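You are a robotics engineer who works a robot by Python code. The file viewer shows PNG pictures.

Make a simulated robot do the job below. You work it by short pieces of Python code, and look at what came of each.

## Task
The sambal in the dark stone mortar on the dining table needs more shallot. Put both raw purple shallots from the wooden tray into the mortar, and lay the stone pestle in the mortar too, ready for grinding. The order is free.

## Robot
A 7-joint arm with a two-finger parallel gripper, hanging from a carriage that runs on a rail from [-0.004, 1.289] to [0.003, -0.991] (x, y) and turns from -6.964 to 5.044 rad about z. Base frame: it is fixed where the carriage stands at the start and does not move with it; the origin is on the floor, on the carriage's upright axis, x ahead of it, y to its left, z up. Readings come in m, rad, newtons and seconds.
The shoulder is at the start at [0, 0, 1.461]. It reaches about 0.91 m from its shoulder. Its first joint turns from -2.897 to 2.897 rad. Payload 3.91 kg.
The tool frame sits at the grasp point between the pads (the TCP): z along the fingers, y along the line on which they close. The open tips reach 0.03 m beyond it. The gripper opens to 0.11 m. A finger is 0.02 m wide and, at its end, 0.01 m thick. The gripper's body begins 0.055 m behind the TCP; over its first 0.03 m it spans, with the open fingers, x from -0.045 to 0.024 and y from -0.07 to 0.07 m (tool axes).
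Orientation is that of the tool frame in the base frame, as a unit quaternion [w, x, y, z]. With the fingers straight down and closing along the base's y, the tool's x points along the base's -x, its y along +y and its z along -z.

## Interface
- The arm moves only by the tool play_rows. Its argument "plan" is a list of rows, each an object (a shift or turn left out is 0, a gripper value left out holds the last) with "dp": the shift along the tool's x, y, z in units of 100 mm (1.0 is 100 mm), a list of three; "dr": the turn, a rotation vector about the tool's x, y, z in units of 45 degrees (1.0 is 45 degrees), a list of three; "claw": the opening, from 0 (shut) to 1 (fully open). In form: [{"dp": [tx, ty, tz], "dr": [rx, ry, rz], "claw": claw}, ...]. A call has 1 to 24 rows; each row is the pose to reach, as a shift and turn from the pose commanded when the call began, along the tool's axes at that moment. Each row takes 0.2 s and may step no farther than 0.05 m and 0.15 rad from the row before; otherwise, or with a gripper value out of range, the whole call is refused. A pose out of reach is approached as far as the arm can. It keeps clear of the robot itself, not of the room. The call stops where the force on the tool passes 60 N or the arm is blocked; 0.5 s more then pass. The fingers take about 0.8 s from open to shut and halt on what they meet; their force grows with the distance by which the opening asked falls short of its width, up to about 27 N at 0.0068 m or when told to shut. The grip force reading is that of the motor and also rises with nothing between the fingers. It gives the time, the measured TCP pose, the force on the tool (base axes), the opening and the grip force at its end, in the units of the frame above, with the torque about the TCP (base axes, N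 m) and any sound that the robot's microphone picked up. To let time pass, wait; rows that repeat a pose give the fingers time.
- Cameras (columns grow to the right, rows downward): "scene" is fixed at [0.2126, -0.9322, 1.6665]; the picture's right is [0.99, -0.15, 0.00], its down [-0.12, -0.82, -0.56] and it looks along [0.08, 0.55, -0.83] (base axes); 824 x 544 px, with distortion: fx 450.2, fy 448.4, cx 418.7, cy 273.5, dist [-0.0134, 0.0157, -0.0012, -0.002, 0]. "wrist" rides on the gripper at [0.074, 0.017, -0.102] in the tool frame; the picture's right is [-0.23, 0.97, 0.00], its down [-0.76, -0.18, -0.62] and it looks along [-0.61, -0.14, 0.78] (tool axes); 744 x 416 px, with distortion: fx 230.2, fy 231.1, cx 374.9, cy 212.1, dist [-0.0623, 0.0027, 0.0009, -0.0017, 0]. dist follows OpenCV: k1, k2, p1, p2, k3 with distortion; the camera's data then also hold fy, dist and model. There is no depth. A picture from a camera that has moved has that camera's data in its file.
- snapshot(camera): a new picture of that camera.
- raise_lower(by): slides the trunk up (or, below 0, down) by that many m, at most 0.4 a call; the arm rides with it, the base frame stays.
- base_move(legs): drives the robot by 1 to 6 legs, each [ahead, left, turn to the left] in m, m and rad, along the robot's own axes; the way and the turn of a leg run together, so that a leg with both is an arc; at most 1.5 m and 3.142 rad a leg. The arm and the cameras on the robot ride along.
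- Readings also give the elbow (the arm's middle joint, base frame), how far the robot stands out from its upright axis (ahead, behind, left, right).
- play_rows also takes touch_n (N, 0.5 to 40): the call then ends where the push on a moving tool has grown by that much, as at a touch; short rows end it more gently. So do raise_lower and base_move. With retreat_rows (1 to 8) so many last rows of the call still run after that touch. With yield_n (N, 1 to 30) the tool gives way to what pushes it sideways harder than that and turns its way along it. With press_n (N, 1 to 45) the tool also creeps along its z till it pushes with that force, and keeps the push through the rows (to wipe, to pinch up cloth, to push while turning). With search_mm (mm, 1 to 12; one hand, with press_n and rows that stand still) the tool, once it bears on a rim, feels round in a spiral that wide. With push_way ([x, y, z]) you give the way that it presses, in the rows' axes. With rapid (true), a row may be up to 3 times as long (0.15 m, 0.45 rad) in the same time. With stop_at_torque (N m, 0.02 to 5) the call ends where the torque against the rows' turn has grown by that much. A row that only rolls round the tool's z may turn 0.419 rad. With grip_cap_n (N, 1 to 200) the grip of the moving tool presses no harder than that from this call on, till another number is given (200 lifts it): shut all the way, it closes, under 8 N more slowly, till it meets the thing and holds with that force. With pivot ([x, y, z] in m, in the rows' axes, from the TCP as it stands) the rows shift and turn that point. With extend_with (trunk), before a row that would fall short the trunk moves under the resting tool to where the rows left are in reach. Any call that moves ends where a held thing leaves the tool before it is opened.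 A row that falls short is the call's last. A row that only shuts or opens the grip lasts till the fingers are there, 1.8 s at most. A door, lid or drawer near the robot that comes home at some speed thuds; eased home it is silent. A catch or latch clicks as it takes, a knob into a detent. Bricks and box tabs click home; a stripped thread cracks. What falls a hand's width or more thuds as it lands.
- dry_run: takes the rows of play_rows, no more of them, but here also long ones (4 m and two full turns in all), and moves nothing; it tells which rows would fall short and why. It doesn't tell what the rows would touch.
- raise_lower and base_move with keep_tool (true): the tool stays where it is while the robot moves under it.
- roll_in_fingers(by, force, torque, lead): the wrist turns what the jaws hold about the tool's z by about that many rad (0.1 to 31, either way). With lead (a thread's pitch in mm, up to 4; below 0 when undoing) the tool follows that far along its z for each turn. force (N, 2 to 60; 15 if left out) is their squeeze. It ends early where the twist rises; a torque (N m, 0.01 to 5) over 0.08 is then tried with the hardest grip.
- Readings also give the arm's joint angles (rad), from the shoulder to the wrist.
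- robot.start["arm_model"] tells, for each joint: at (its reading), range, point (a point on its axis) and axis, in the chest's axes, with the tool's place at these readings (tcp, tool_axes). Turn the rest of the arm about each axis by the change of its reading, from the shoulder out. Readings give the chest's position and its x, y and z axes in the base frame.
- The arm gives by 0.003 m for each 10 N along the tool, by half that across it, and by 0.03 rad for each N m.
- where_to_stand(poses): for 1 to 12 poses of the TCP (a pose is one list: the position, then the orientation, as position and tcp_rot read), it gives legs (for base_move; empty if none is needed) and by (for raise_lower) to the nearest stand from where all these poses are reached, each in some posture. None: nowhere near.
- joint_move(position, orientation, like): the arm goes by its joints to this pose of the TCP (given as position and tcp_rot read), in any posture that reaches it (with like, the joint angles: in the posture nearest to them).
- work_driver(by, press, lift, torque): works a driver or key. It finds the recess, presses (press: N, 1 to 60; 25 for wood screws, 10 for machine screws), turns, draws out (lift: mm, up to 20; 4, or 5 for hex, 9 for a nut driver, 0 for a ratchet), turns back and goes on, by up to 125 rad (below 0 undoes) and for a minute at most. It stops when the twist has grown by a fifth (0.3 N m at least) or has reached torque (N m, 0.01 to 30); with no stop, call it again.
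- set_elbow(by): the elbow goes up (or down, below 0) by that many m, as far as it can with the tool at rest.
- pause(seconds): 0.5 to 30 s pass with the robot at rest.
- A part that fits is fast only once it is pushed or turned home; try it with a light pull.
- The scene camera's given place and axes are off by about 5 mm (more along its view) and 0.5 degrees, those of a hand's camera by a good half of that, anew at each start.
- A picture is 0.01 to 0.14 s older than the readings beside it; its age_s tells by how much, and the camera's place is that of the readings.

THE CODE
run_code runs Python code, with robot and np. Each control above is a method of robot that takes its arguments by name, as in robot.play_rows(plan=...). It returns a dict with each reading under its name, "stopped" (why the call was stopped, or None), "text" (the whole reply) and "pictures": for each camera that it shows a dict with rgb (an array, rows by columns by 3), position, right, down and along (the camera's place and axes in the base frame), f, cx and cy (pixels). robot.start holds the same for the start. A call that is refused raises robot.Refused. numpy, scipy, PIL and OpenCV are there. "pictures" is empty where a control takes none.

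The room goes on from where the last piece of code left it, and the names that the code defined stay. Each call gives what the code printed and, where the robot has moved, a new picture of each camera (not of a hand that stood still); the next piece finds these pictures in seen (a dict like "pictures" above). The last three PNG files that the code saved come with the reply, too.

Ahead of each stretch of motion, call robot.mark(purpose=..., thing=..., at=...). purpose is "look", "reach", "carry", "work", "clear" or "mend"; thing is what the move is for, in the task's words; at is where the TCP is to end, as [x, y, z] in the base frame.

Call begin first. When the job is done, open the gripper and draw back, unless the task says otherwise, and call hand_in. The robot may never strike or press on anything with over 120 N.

Request:
begin()

```text
The code runs in /workdir/runs/start0.
clock: 0.0
position: [0.1207, -0.454, 1.0284]
tcp_rot: [-0.001, 0.0, 1.0, 0.0]
ft_force: [-0.2, 0.0, 0.6]
wrist_torque: [0.02, -0.01, 0.01]
gripper_width: 0.1101
finger_force: 0.0
joint angles: [1.286, 0.297, 0.033, 1.681, -0.01, -1.977, -1.321]
elbow: [0.0371, -0.1348, 1.1337]
trunk travel left (down, up): [-0.384, 0.196]
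robot x, y, heading: [-0.0, 0.0018, 0.004]
stands out: [0.321, 0.094, 0.094, 0.525]
chest position: [0.0006, 0.001, 1.4605]
chest axes: [[1.0, 0.0, 0.0], [0.0, 1.0, 0.0], [0.0, 0.0, 1.0]]
at 0 s; pictures: scene, wrist
```

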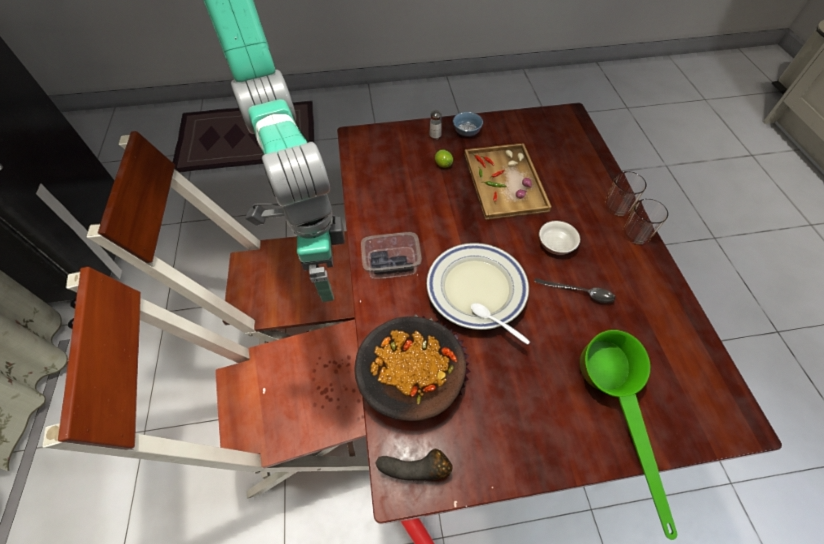

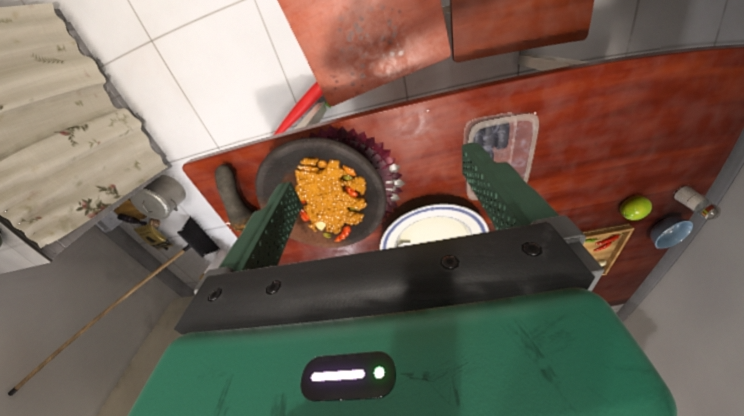

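```python
import cv2
from PIL import Image
st=robot.start
print(st.keys())
for k,v in st['pictures'].items():
    print(k,{a:b for a,b in v.items() if a!='rgb'})
print(st['arm_model'])
def crop(pic,x0,y0,x1,y1,s,name):
    im=Image.fromarray(pic['rgb']).crop((x0,y0,x1,y1)).resize((int((x1-x0)*s),int((y1-y0)*s)),Image.BICUBIC)
    im.save(name)
S0=st['pictures']['scene'];W0=st['pictures']['wrist']
crop(S0,450,130,570,230,8,'a.png')
crop(S0,340,300,500,500,5,'b.png')
crop(W0,180,100,440,280,4,'c.png')
```

```text
dict_keys(['stopped', 'text', 'clock', 'position', 'tcp_rot', 'ft_force', 'wrist_torque', 'gripper_width', 'finger_force', 'joint angles', 'elbow', 'trunk travel left (down, up)', 'robot x, y, heading', 'stands out', 'chest position', 'chest axes', 'pictures', 'arm_model'])
scene {'position': array([ 0.2126, -0.9322,  1.6665]), 'right': array([ 0.9889, -0.1486,  0.    ]), 'down': array([-0.1233, -0.8206, -0.5581]), 'along': array([ 0.0829,  0.5519, -0.8298]), 'f': 450.2, 'cx': 418.7, 'cy': 273.5, 'fy': 448.4, 'dist': array([-0.0134,  0.0157, -0.0012, -0.002 ,  0.    ]), 'model': 'radial', 'age_s': 0.106}
wrist {'position': array([ 0.0476, -0.4382,  1.1331]), 'right': array([2.280e-01, 9.736e-01, 4.000e-04]), 'down': array([ 0.7611, -0.1785,  0.6237]), 'along': array([ 0.6073, -0.1418, -0.7817]), 'f': 230.2, 'cx': 374.9, 'cy': 212.1, 'fy': 231.1, 'dist': array([-0.0623,  0.0027,  0.0009, -0.0017,  0.    ]), 'model': 'radial', 'age_s': 0.12}
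{'at': [1.28543, 0.29601, 0.03281, 1.68128, -0.01047, -1.97711, -1.32087], 'range': [[-2.86234, 2.86234], [-1.15192, 2.16421], [-2.56563, 2.56563], [0.03491, 2.56563], [-2.86234, 2.86234], [-2.00713, 2.00713], [-3.00197, 3.00197]], 'point': [[0.0, 0.0, 0.1028], [0.0, 0.0, 0.0], [0.0088, -0.0299, -0.102], [0.0381, -0.1343, -0.3292], [0.0672, -0.2466, -0.3201], [0.1204, -0.4551, -0.2275], [0.1204, -0.4551, -0.2975]], 'axis': [[0.0, 0.0, -1.0], [-0.9596, -0.2815, 0.0], [0.0821, -0.2799, -0.9565], [-0.9679, -0.2512, -0.0096], [0.2271, -0.8901, 0.3952], [-0.969, -0.2472, 0.0], [0.0, 0.0001, -1.0]], 'slides': [False, False, False, False, False, False, False], 'tcp': [0.1204, -0.4551, -0.4325], 'tool_axes': [[-1.0, 0.0001, 0.0], [0.0001, 1.0, 0.0001], [0.0, 0.0001, -1.0]]}
at 0 s; pictures: a.png, b.png, c.png
```

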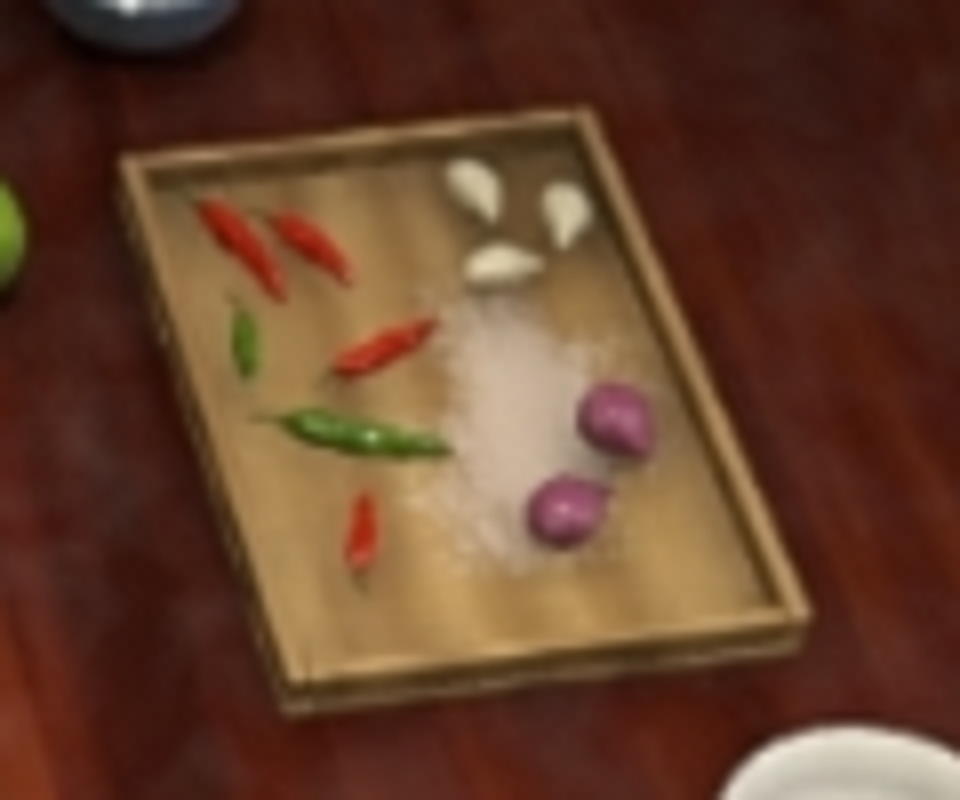

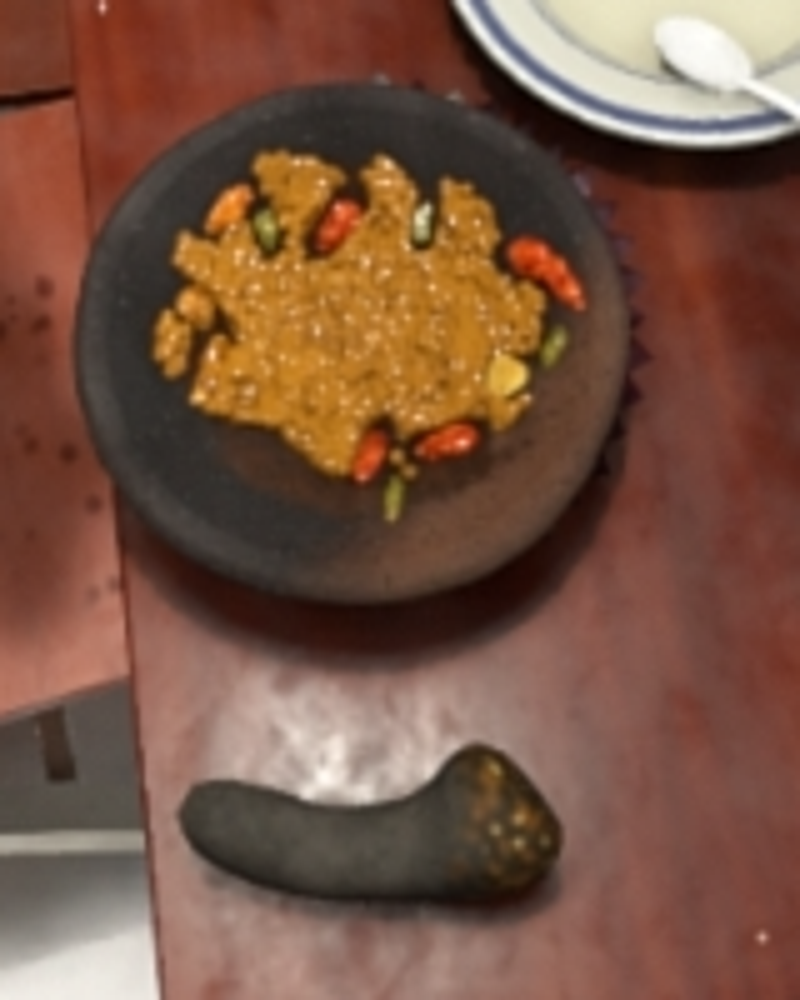

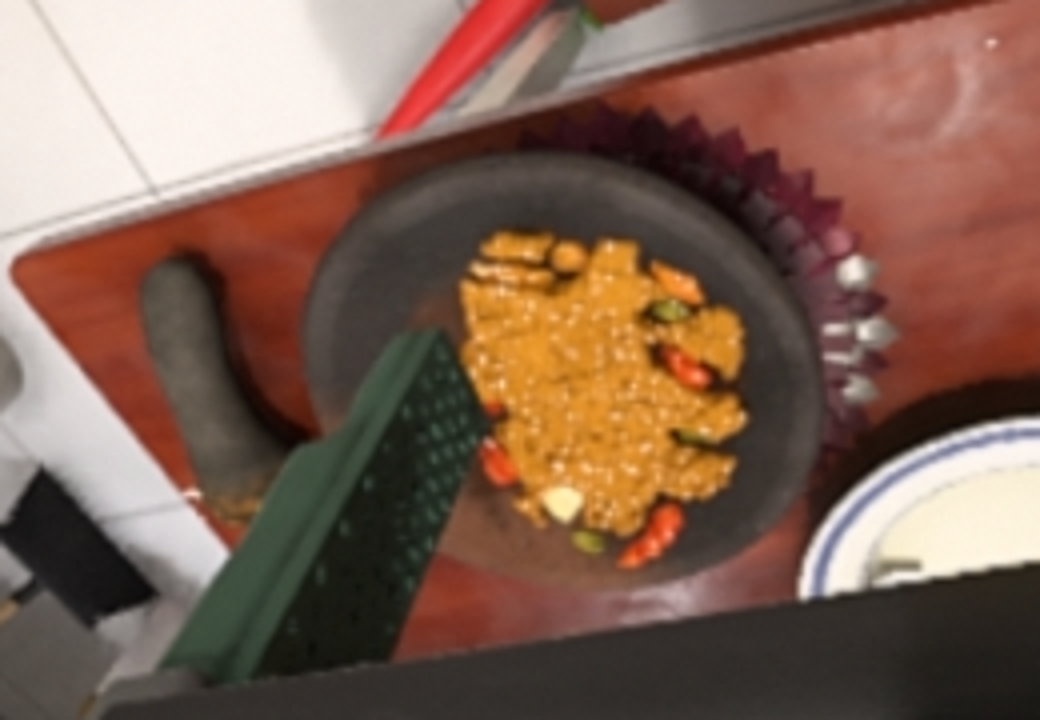

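```python
from scipy.spatial.transform import Rotation as Rot
def K(p): return np.array([[p['f'],0,p['cx']],[0,p['fy'],p['cy']],[0,0,1]])
def ray(p,u,v):
    x,y=cv2.undistortPointsIter(np.array([[[u,v]]],float),K(p),np.array(p['dist']),None,None,(3,100,1e-9))[0,0]
    d=x*np.array(p['right'])+y*np.array(p['down'])+np.array(p['along'])
    return np.array(p['position']),d/np.linalg.norm(d)
def proj(p,P):
    P=np.atleast_2d(P)-p['position']
    c=np.stack([P@p['right'],P@p['down'],P@p['along']],1)
    return cv2.projectPoints(c,np.zeros(3),np.zeros(3),K(p),np.array(p['dist']))[0][:,0]
def onz(p,u,v,z):
    o,d=ray(p,u,v); return o+d*(z-o[2])/d[2]
def tri(*obs):
    A=np.zeros((3,3));b=np.zeros(3);rs=[ray(*o) for o in obs]
    for o,d in rs:
        M=np.eye(3)-np.outer(d,d);A+=M;b+=M@o
    P=np.linalg.solve(A,b)
    return P.round(4),[round(float(np.linalg.norm(np.cross(P-o,d))),4) for o,d in rs]
np.set_printoptions(precision=4,suppress=True)
sb=lambda x,y:(S0,340+x/5-.5,300+y/5-.5)
sa=lambda x,y:(S0,450+x/8-.5,130+y/8-.5)
wc=lambda x,y:(W0,180+x/4-.5,100+y/4-.5)
print('lime',tri((S0,443.5,158.5),(W0,635,208)))
print('garlic in mortar',tri(sb(508,374),wc(562,503)))
print('chili',tri(sb(338,225),wc(686,367)))
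print('chili2',tri(sb(545,270),wc(655,535)))
print('green',tri(sb(266,228),wc(668,311)))
print('ball',tri(sb(195,305),wc(568,256)))
print('corner',tri((S0,377,521),wc(14,265)))
print('white speck',tri(sb(102,6),wc(991,42)))
print('pestle end',tri(sb(183,815),wc(172,262)))
crop(S0,320,80,800,544,2.5,'a.png')
crop(W0,540,150,744,320,5,'b.png')
```

```text
lime (array([0.4292, 0.0326, 0.7875]), [0.0004, 0.0004])
garlic in mortar (array([ 0.3077, -0.6074,  0.806 ]), [0.0012, 0.0012])
chili (array([ 0.2499, -0.5293,  0.8006]), [0.0021, 0.0021])
chili2 (array([ 0.3301, -0.5679,  0.8138]), [0.002, 0.002])
green (array([ 0.22  , -0.5277,  0.8038]), [0.0022, 0.0022])
ball (array([ 0.1873, -0.5581,  0.8042]), [0.0019, 0.0019])
corner (array([ 0.1516, -0.8424,  0.746 ]), [0.0011, 0.0011])
white speck (array([ 0.1578, -0.3817,  0.758 ]), [0.0024, 0.0024])
pestle end (array([ 0.1621, -0.7465,  0.7671]), [0.0026, 0.0026])
at 0 s; pictures: a.png, b.png
```

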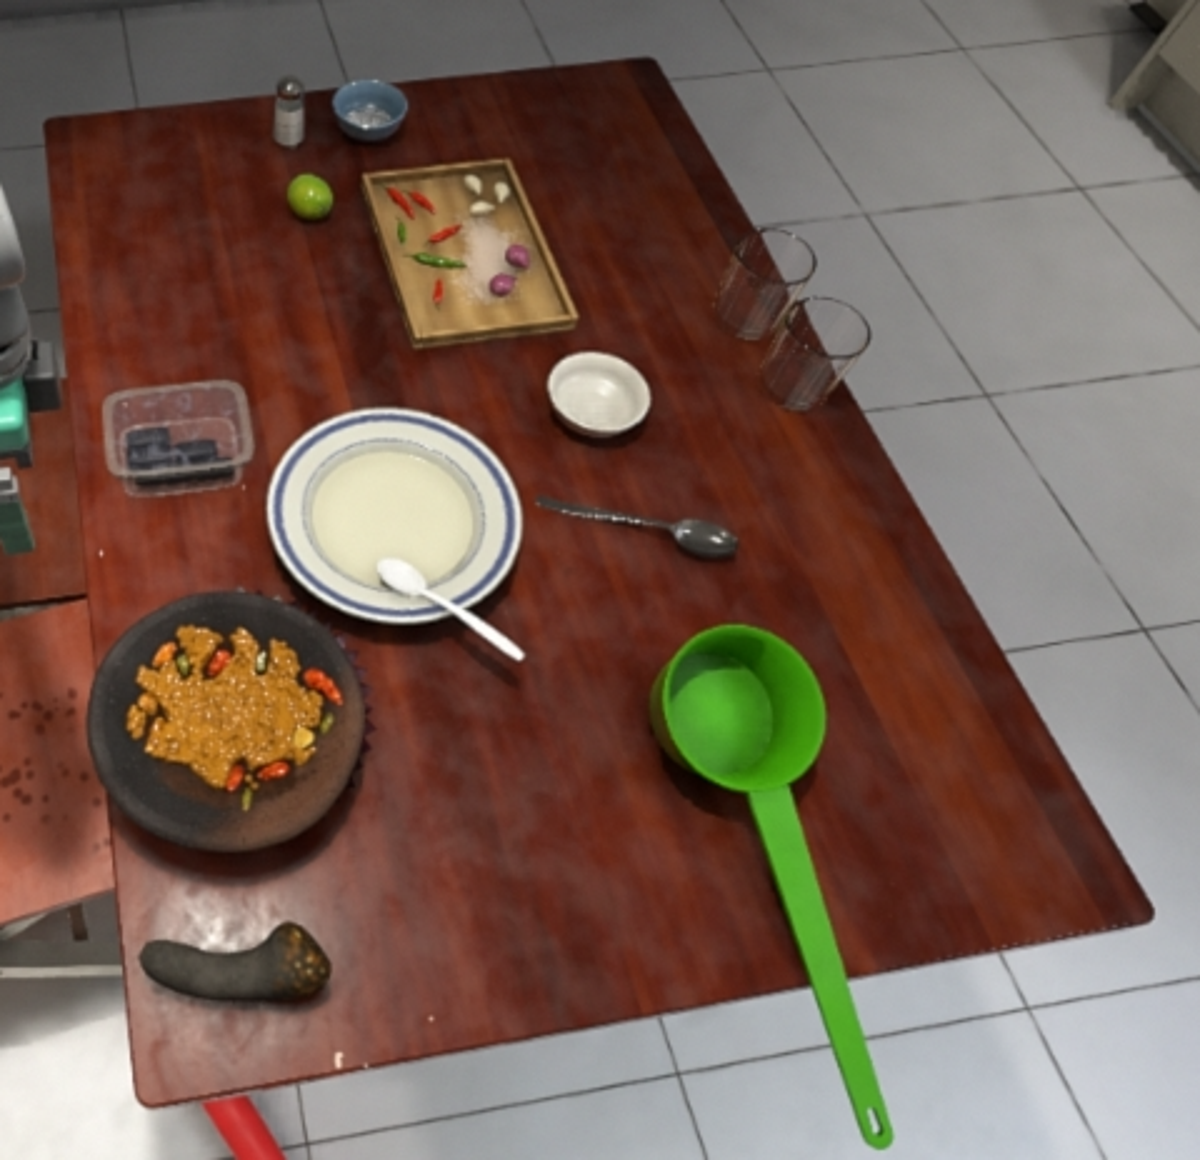

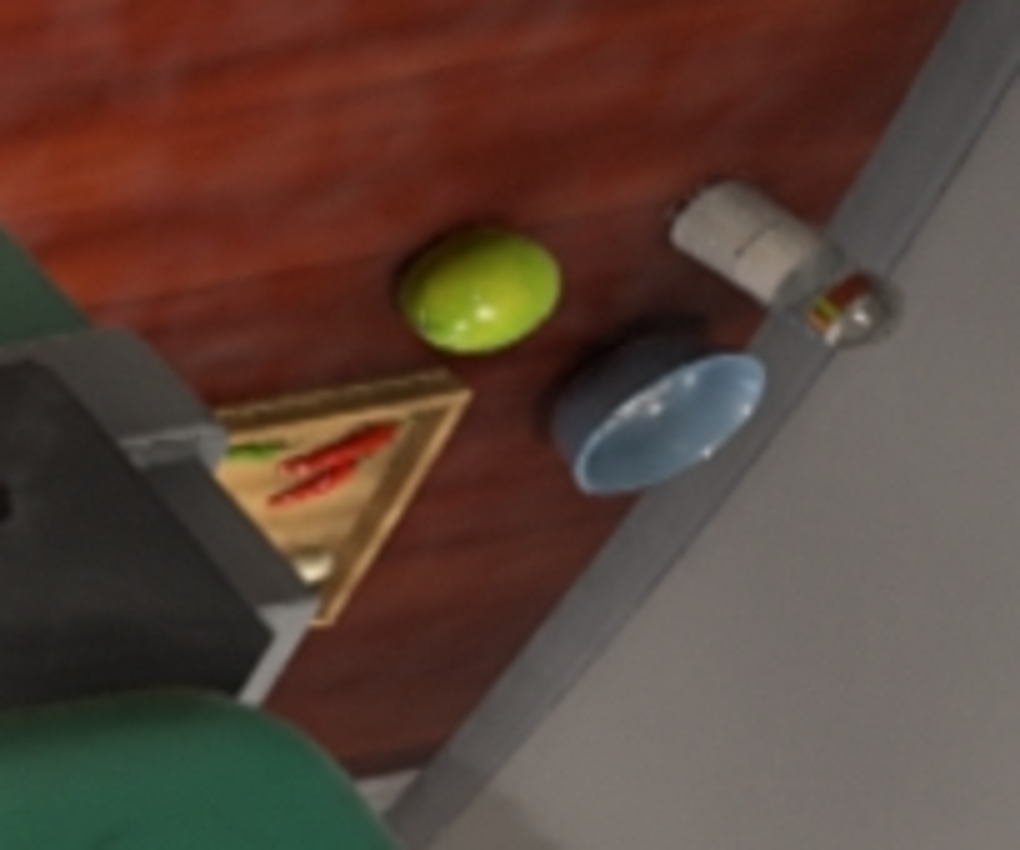

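```python
wb=lambda x,y:(W0,540+x/5-.5,150+y/5-.5)
print('tray corner',tri(sa(122,158),wb(471,392)))
print('tray corner2',tri(sa(588,107),wb(328,625)))
print('chili',tri(sa(205,205),wb(398,428)),tri(sa(283,298),wb(282,467)),tri(sa(350,282),wb(272,502)))
for n,(x,y) in dict(A=(565,512),B=(616,420)).items():
    print(n,onz(*sa(x,y),0.778))
for c in [(122,158),(588,107),(810,615),(287,685)]:
    print(onz(*sa(*c),0.78))
print('tips',onz(*sa(612,490),.778),onz(*sa(648,455),.778))
rimS=[(77,350),(130,185),(230,110),(370,85),(520,135),(610,235),(630,340),(590,475),(480,575),(350,604),(220,570),(120,485)]
rimW=[(305,340),(345,240),(430,175),(540,152),(660,180),(760,250),(820,350),(815,450),(750,540),(640,590),(520,578)]
def circ(P):
    A=np.c_[2*P[:,:2],np.ones(len(P))];s=np.linalg.lstsq(A,(P[:,:2]**2).sum(1),rcond=None)[0]
    r=np.sqrt(s[2]+s[0]**2+s[1]**2);return s[:2],r,np.std(np.linalg.norm(P[:,:2]-s[:2],axis=1))
for z in [.79,.80,.81,.82,.83]:
    print(z,circ(np.array([onz(*sb(*c),z) for c in rimS])),circ(np.array([onz(*wc(*c),z) for c in rimW])))
for c in [(183,815),(230,782),(215,860),(340,805),(340,897),(420,790),(420,900),(480,745),(490,903),(562,835)]:
    print(c,onz(*sb(*c),.775))
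```

```text
tray corner (array([0.4982, 0.0653, 0.784 ]), [0.001, 0.001])
tray corner2 (array([0.6725, 0.0644, 0.7862]), [0.0015, 0.0015])
chili (array([0.5258, 0.0475, 0.7749]), [0.0001, 0.0001]) (array([ 0.5438, -0.0009,  0.7716]), [0.0003, 0.0003]) (array([0.569 , 0.0024, 0.7728]), [0.0003, 0.0003])
A [ 0.612  -0.1231  0.778 ]
B [ 0.6414 -0.0833  0.778 ]
[0.4995 0.0712 0.78  ]
[0.676  0.0735 0.78  ]
[ 0.6786 -0.1823  0.78  ]
[ 0.5002 -0.1866  0.78  ]
tips [ 0.6307 -0.1155  0.778 ] [ 0.6476 -0.1013  0.778 ]
0.79 (array([ 0.2491, -0.5718]), np.float64(0.11431103651799623), np.float64(0.0008234008855625468)) (array([ 0.2681, -0.5905]), np.float64(0.1192493822220255), np.float64(0.001849556591397388))
0.8 (array([ 0.2487, -0.5759]), np.float64(0.11300686040256282), np.float64(0.0008140066940558453)) (array([ 0.2616, -0.586 ]), np.float64(0.11577373715580405), np.float64(0.0017956493750931764))
0.81 (array([ 0.2483, -0.58  ]), np.float64(0.11170268428712597), np.float64(0.0008046125025491395)) (array([ 0.2552, -0.5816]), np.float64(0.11229809208958563), np.float64(0.0017417421587889853))
0.82 (array([ 0.2478, -0.5841]), np.float64(0.11039850817169058), np.float64(0.0007952183110424344)) (array([ 0.2488, -0.5772]), np.float64(0.1088224470233639), np.float64(0.0016878349424847613))
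0.83 (array([ 0.2474, -0.5882]), np.float64(0.10909433205625443), np.float64(0.0007858241195357352)) (array([ 0.2424, -0.5727]), np.float64(0.10534680195714377), np.float64(0.0016339277261805463))
(183, 815) [ 0.1602 -0.749   0.775 ]
(230, 782) [ 0.1787 -0.74    0.775 ]
(215, 860) [ 0.1703 -0.7665  0.775 ]
(340, 805) [ 0.2185 -0.7543  0.775 ]
(340, 897) [ 0.2142 -0.7859  0.775 ]
(420, 790) [ 0.2488 -0.7535  0.775 ]
(420, 900) [ 0.243  -0.7913  0.775 ]
(480, 745) [ 0.2738 -0.7409  0.775 ]
(490, 903) [ 0.2681 -0.7962  0.775 ]
(562, 835) [ 0.2985 -0.7771  0.775 ]
at 0 s; pictures: none, as the robot has not moved
```

```python
R0=Rot.from_matrix(np.diag([-1.,1,-1]))
def Ryaw(deg): return Rot.from_euler('z',deg,degrees=True)*R0
def q(R): x=R.as_quat(); return [float(x[3]),float(x[0]),float(x[1]),float(x[2])]
def Rq(w): return Rot.from_quat([w[1],w[2],w[3],w[0]])
pA=[.612,-.123,.80]+q(Ryaw(25)); pB=[.641,-.083,.80]+q(Ryaw(-60)); pM=[.25,-.58,.83]+q(Ryaw(-30)); pP=[.235,-.77,.795]+q(Ryaw(-5)); pM2=[.25,-.58,.92]+q(Ryaw(-5))
for ps in ([pA,pB],[pA,pB,pM,pM2],[pA,pB,pM,pM2,pP],[pP,pM,pM2]):
    print(robot.where_to_stand(poses=ps)['text'])
am=st['arm_model'];P=np.array(am['point'])
print(np.linalg.norm(P[3]-P[1]),np.linalg.norm(P[5]-P[3]))
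for n,(u,v,z) in dict(chairtop1=(70,280,.95),chairtop2=(50,435,.95),chairtop3=(125,140,.95),glass=(622,205,.76),glass2=(640,235,.76),bowl=(559,238,.79),plate=(478,286,.8),box=(391,250,.81)).items(): print(n,onz(S0,u,v,z))
```

```text
legs: [[0.0002, -0.0716, 0.0]]
by: -0.3
legs: [[0.0005, -0.1466, 0.0]]
by: -0.3
legs: None
by: None
legs: [[0.001, -0.2966, 0.0]]
by: -0.3
0.3575762016689589 0.34645175710335196
chairtop1 [-0.3714 -0.373   0.95  ]
chairtop2 [-0.3215 -0.67    0.95  ]
chairtop3 [-0.353   0.0305  0.95  ]
glass [ 0.8829 -0.1893  0.76  ]
glass2 [ 0.8875 -0.2957  0.76  ]
bowl [ 0.6609 -0.2957  0.79  ]
plate [ 0.4277 -0.4101  0.8   ]
box [ 0.2431 -0.286   0.81  ]
at 0 s; pictures: scene, wrist
```

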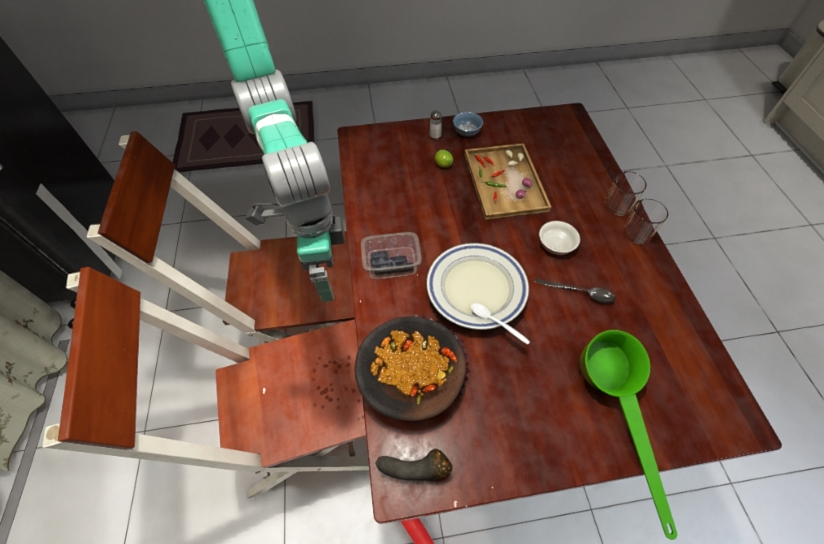

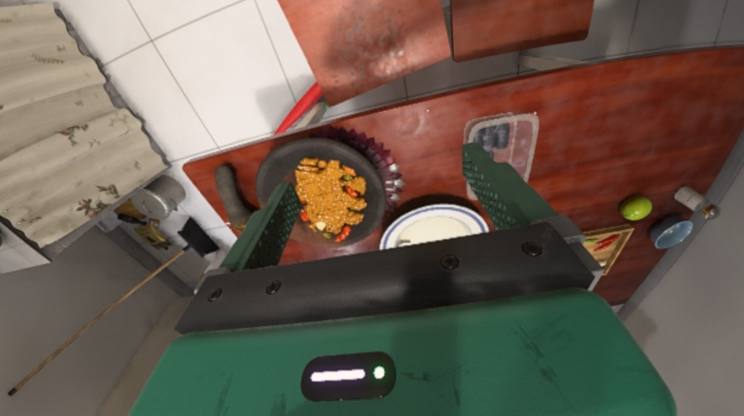

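```python
from scipy.spatial.transform import Slerp
from scipy.special import comb
cur={'p':np.array(st['position']),'R':Rq(st['tcp_rot']),'claw':1.0}
def upd(r):
    cur['p']=np.array(r['position']);cur['R']=Rq(r['tcp_rot']);return r
def rows(poses):
    p0,Rc=cur['p'],cur['R'];out=[]
    for p,R,c in poses:
        d={'dp':(Rc.inv().apply(np.array(p)-p0)*10).tolist(),'dr':((Rc.inv()*R).as_rotvec()/(np.pi/4)).tolist()}
        if c is not None:d['claw']=float(c)
        out.append(d)
    return out
def prof(n,a=.3):
    t=np.linspace(0,1,1001);v=np.minimum(1,np.minimum(t,1-t)/a);v=np.sin(v*np.pi/2);s=np.cumsum(v);s=(s-s[0])/(s[-1]-s[0])
    return np.interp(np.arange(1,n+1)/n,t,s)
def bez(ctrl):
    C=np.array(ctrl,float);m=len(C)-1;t=np.linspace(0,1,400)[:,None]
    return sum(comb(m,i)*t**i*(1-t)**(m-i)*C[i] for i in range(m+1))
def along(P,R1,n,claw=None,rspan=(0,1),cspan=(0,1),Ra=None):
    L=np.r_[0,np.cumsum(np.linalg.norm(np.diff(P,axis=0),axis=1))];L/=L[-1]
    sl=Slerp([0,1],Rot.concatenate([Ra if Ra is not None else cur['R'],R1]));out=[]
    for s in prof(n):
        p=np.array([np.interp(s,L,P[:,i]) for i in range(3)])
        f=lambda sp:float(np.clip((s-sp[0])/(sp[1]-sp[0]),0,1))
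        out.append((p,sl(f(rspan)),None if claw is None else cur['claw']+(claw-cur['claw'])*f(cspan)))
    return out
def steps(poses):
    ps=[cur['p']]+[p for p,_,_ in poses];Rs=[cur['R']]+[R for _,R,_ in poses]
    return max(np.linalg.norm(np.diff(ps,axis=0),axis=1)),max((a.inv()*b).magnitude() for a,b in zip(Rs,Rs[1:]))
def play(poses,**k):
    r=robot.play_rows(plan=rows(poses),**k);upd(r)
    for _,_,c in poses:
        if c is not None:cur['claw']=c
    print(r['text']);return r
ps=along(bez([cur['p'],[.43,-.39,1.07],[.610,-.124,1.125]]),Ryaw(25),17,claw=.45)
print(steps(ps));print(robot.dry_run(plan=rows(ps))['text'])
```

```text
(np.float64(0.04616097852615683), 0.03282330455305302)
every row is in reach
at 0 s; pictures: scene, wrist
```

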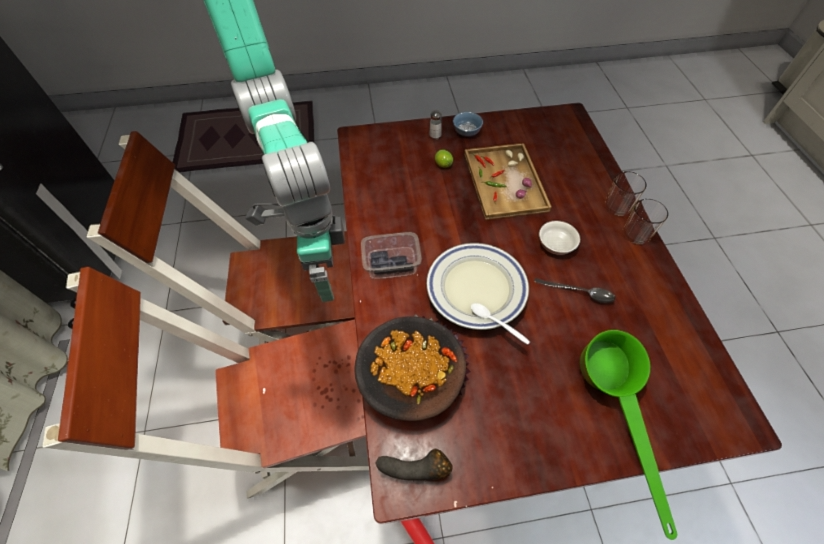

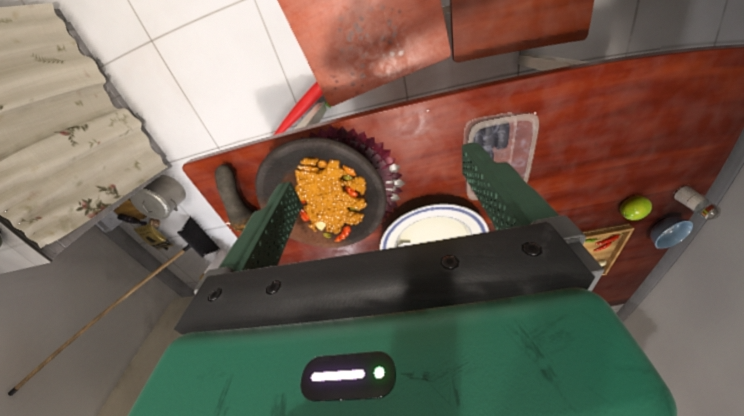

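```python
robot.mark(purpose='reach',thing='first purple shallot',at=[.612,-.123,.80])
r=play(ps); W1=r['pictures'].get('wrist'); S1=r['pictures'].get('scene')
if r['stopped'] is None:
    r=upd(robot.raise_lower(by=-.255));print(r['text'])
```

```text
clock: 4.0
position: [0.6103, -0.1246, 1.1272]
tcp_rot: [-0.002, -0.218, 0.976, -0.001]
ft_force: [0.8, -0.5, -0.7]
wrist_torque: [0.02, -0.05, -0.03]
gripper_width: 0.0488
finger_force: 0.0
joint angles: [0.403, 0.855, -0.391, 1.098, 0.307, -1.902, -0.476]
elbow: [0.2743, -0.0984, 1.2542]
joints allow a turn about the tool's z of: [3.84, -2.793]
trunk travel left (down, up): [-0.384, 0.196]
robot x, y, heading: [-0.0, 0.0018, 0.004]
stands out: [0.658, 0.098, 0.094, 0.185]
chest position: [0.0006, 0.001, 1.4606]
chest axes: [[1.0, 0.0, 0.0], [0.0, 1.0, 0.0], [0.0, 0.0, 1.0]]
clock: 7.5
position: [0.6103, -0.1257, 0.8737]
tcp_rot: [-0.001, -0.218, 0.976, -0.001]
ft_force: [0.1, 1.0, 0.6]
wrist_torque: [-0.01, -0.01, -0.02]
gripper_width: 0.0488
finger_force: 0.0
joint angles: [0.415, 0.86, -0.415, 1.098, 0.328, -1.899, -0.466]
elbow: [0.2724, -0.1032, 0.9995]
trunk travel left (down, up): [-0.129, 0.451]
robot x, y, heading: [-0.0, 0.0018, 0.004]
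stands out: [0.658, 0.098, 0.094, 0.186]
chest position: [0.0, 0.0002, 1.2067]
chest axes: [[1.0, 0.0, 0.0001], [0.0, 1.0, 0.0], [-0.0001, 0.0, 1.0]]
at 7 s; pictures: scene, wrist
```

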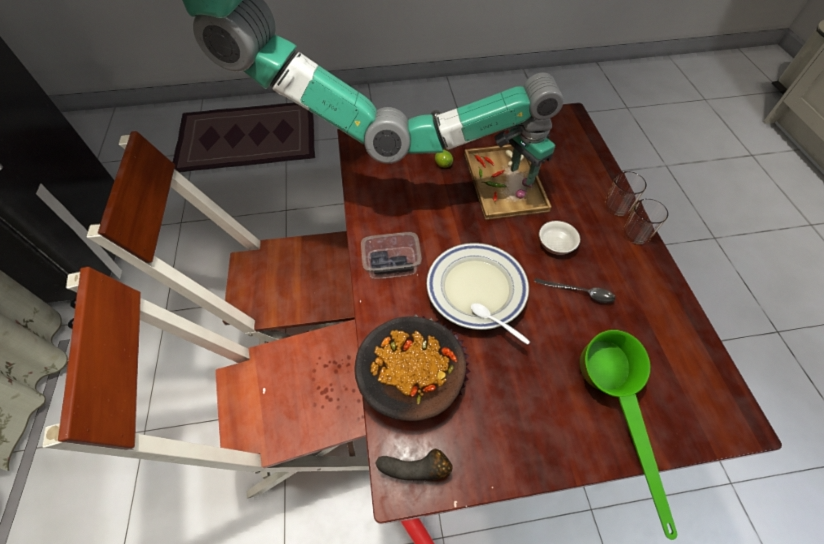

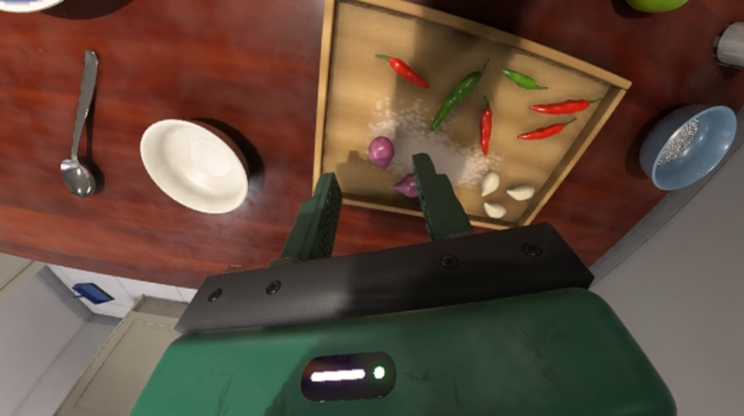

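```python
W2=seen['wrist'];S2=seen['scene']
crop(W2,300,100,480,240,6,'a.png')
crop(W1,320,40,520,200,5,'b.png')
crop(W2,440,40,660,240,5,'c.png')
```

```text
Traceback (most recent call last):
  File "code7", line 4, in <module>
    crop(W1,320,40,520,200,5,'b.png')
    ~~~~^^^^^^^^^^^^^^^^^^^^^^^^^^^^^
  File "code1", line 10, in crop
    im=Image.fromarray(pic['rgb']).crop((x0,y0,x1,y1)).resize((int((x1-x0)*s),int((y1-y0)*s)),Image.BICUBIC)
                       ~~~^^^^^^^
TypeError: 'NoneType' object is not subscriptable
at 7 s; pictures: a.png
```

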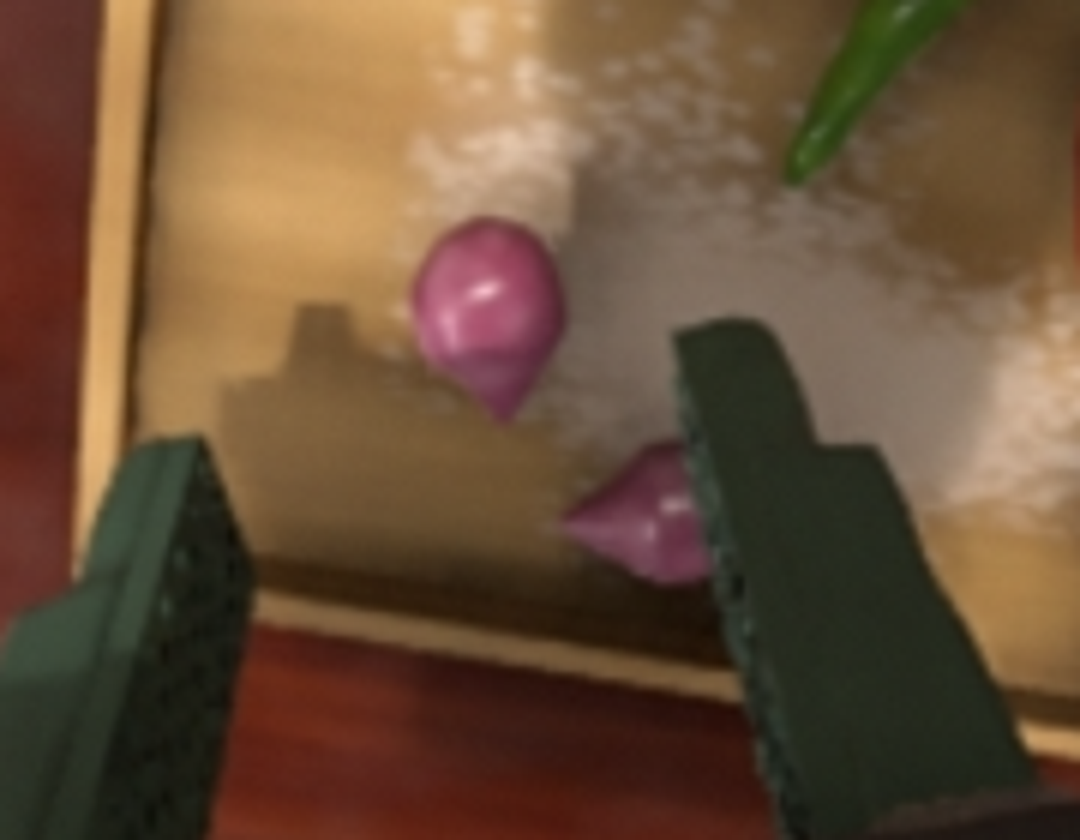

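```python
wa=lambda x,y:(W2,300+x/6-.5,100+y/6-.5)
print('A',tri(sa(565,512),wa(489,302)))
print('A tip',tri(sa(614,490),wa(505,428)))
print('B',tri(sa(616,418),wa(680,512)))
print('B tip',tri(sa(648,458),wa(555,523)))
print('green tip',tri(sa(452,451),wa(793,184)))
print('corner',tri(sa(122,158),(W2,631,83)),tri(wb(471,392),(W2,631,83)))
print('chili tips',tri(sa(283,298),(W2,530,107.5)),tri(sa(350,282),(W2,518,137)),tri(sa(366,492),(W2,429,87)),tri(sa(438,322),(W2,485.5,154.5)))
for z in [.772,.776,.78]:
    print(z,'A',onz(*wa(489,302),z),onz(*wa(505,428),z),onz(*wa(487,216),z),'w',np.linalg.norm(onz(*wa(413,305),z)-onz(*wa(566,305),z)),'B',onz(*wa(680,512),z),onz(*wa(555,523),z))
print('wall',onz(*wa(260,592),.783),onz(*wa(735,672),.783),onz(*wa(125,440),.783),onz(*wa(152,0),.783))
# finger tips as check
for sx in(-.01,.01):
  for sy in (-1,1):
    P=cur['p']+cur['R'].apply([sx,sy*.0244,.03]);print(sx,sy,(proj(W2,P)[0]+.5-[300,100])*6, proj(S2,P))
def ortho(pic,cx,cy,z,half,name,n=900,marks=()):
    xs=np.linspace(cx-half,cx+half,n);ys=np.linspace(cy+half,cy-half,n);X,Y=np.meshgrid(xs,ys)
    uv=proj(pic,np.c_[X.ravel(),Y.ravel(),np.full(X.size,z)]).reshape(n,n,2).astype(np.float32)
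    im=cv2.remap(pic['rgb'],uv[...,0],uv[...,1],cv2.INTER_CUBIC)
    f=lambda x,y:(int((x-cx+half)/2/half*n),int((cy+half-y)/2/half*n))
    for x in np.arange(np.ceil((cx-half)/.02),(cx+half)/.02)*.02:
        cv2.putText(im,'%.2f'%x,(f(x,0)[0]-15,12),0,.4,(0,255,255))
        for y in np.arange(np.ceil((cy-half)/.02),(cy+half)/.02)*.02:
            cv2.circle(im,f(x,y),2,(0,255,255),-1);cv2.putText(im,'%.2f'%y,(0,f(x,y)[1]),0,.4,(0,255,255))
    for m in marks: cv2.polylines(im,[np.array([f(*p[:2]) for p in m])],True,(255,255,0),1)
    Image.fromarray(im).save(name)
ortho(W2,.62,-.11,.777,.08,'a.png');ortho(S0,.62,-.11,.777,.08,'b.png')
```

```text
A (array([ 0.6177, -0.1174,  0.7728]), [0.0031, 0.0031])
A tip (array([ 0.6369, -0.1107,  0.7746]), [0.0035, 0.0035])
B (array([ 0.6459, -0.0788,  0.7761]), [0.003, 0.003])
B tip (array([ 0.6517, -0.099 ,  0.7763]), [0.0034, 0.0034])
green tip (array([ 0.5927, -0.0734,  0.761 ]), [0.004, 0.004])
corner (array([0.5094, 0.1044, 0.7486]), [0.0016, 0.0016]) (array([0.5122, 0.0789, 0.7718]), [0.0013, 0.0013])
chili tips (array([0.5542, 0.0173, 0.7506]), [0.0043, 0.0043]) (array([0.5806, 0.0184, 0.7547]), [0.0053, 0.0053]) (array([ 0.5588, -0.0868,  0.758 ]), [0.004, 0.004]) (array([ 0.6026, -0.0137,  0.7647]), [0.0039, 0.0039])
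0.772 A [ 0.6214 -0.1173  0.772 ] [ 0.6422 -0.1099  0.772 ] [ 0.6082 -0.1206  0.772 ] w 0.023796312048657786 B [ 0.6516 -0.0767  0.772 ] [ 0.6582 -0.0972  0.772 ]
0.776 A [ 0.6197 -0.1178  0.776 ] [ 0.6401 -0.1105  0.776 ] [ 0.6067 -0.121   0.776 ] w 0.023327419200408376 B [ 0.6493 -0.078   0.776 ] [ 0.6558 -0.0981  0.776 ]
0.78 A [ 0.618  -0.1183  0.78  ] [ 0.638  -0.1111  0.78  ] [ 0.6053 -0.1214  0.78  ] w 0.02285852635215896 B [ 0.647  -0.0792  0.78  ] [ 0.6535 -0.0989  0.78  ]
wall [ 0.6753 -0.1451  0.783 ] [ 0.675  -0.0604  0.783 ] [ 0.6508 -0.1695  0.783 ] [ 0.5852 -0.1706  0.783 ]
-0.01 -1 [263.3282 579.07  ] [[533.7304 180.4876]]
-0.01 1 [685.4084 495.2657] [[521.1675 169.454 ]]
0.01 -1 [205.2084 428.105 ] [[527.8586 183.5627]]
0.01 1 [659.9794 330.1839] [[515.3393 172.4098]]
at 7 s; pictures: a.png, b.png
```

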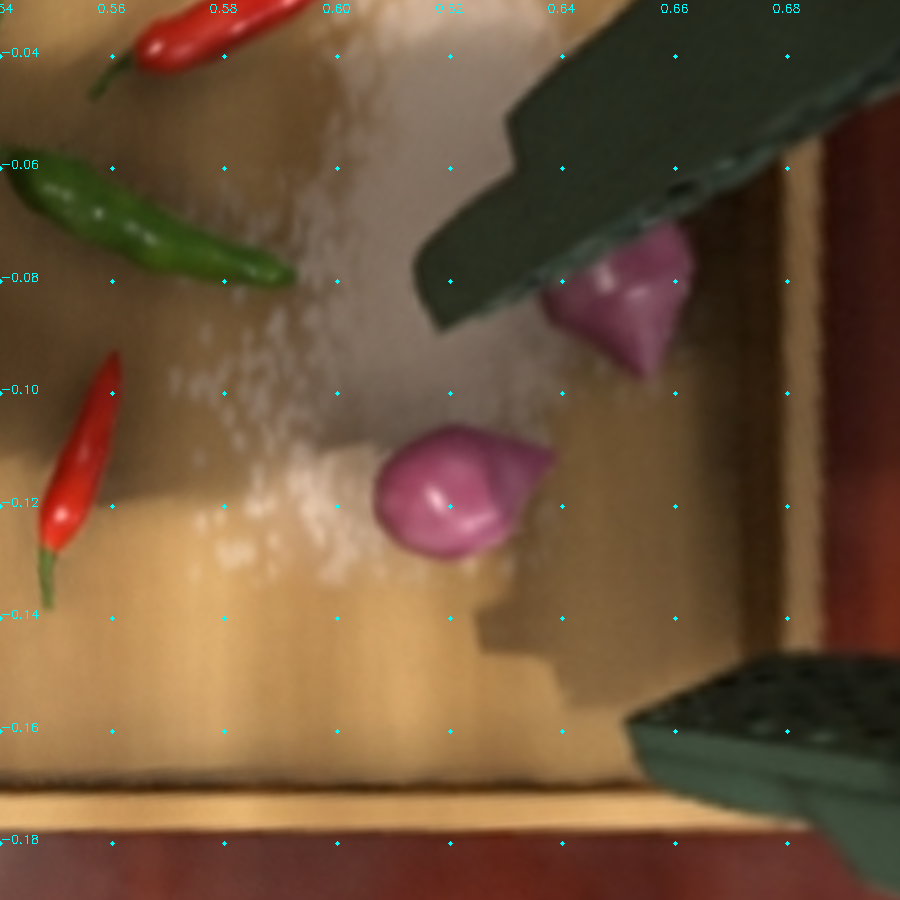

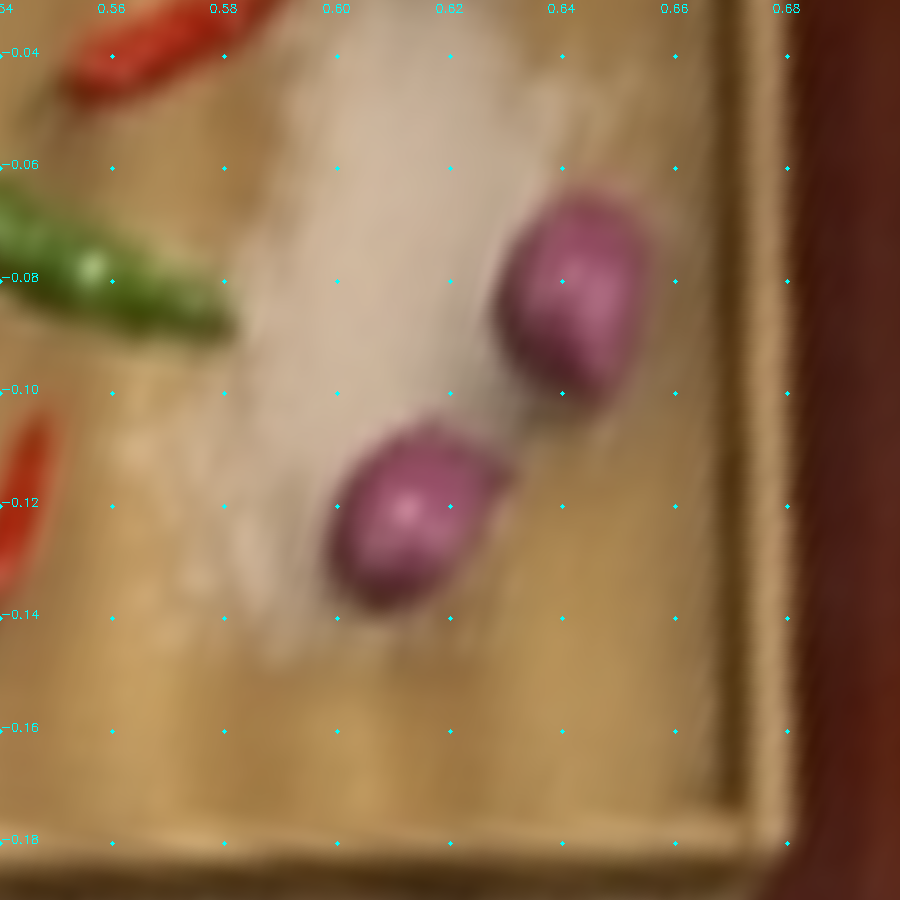

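```python
def avg(cam,n=6):
    ps=[robot.snapshot(camera=cam)['pictures'][cam] for _ in range(n)]
    p=dict(ps[-1]);p['rgb']=np.mean([x['rgb'] for x in ps],0).astype(np.uint8);return p
def bright(p,g=.6):
    p=dict(p);p['rgb']=(255*(p['rgb']/255.)**g).astype(np.uint8);return p
crop(bright(S2),490,130,570,210,12,'a.png')
crop(W2,360,30,660,240,4,'b.png')
crop(bright(W0),260,120,540,260,4,'c.png')
```

```text
at 7 s; pictures: a.png, b.png, c.png
```

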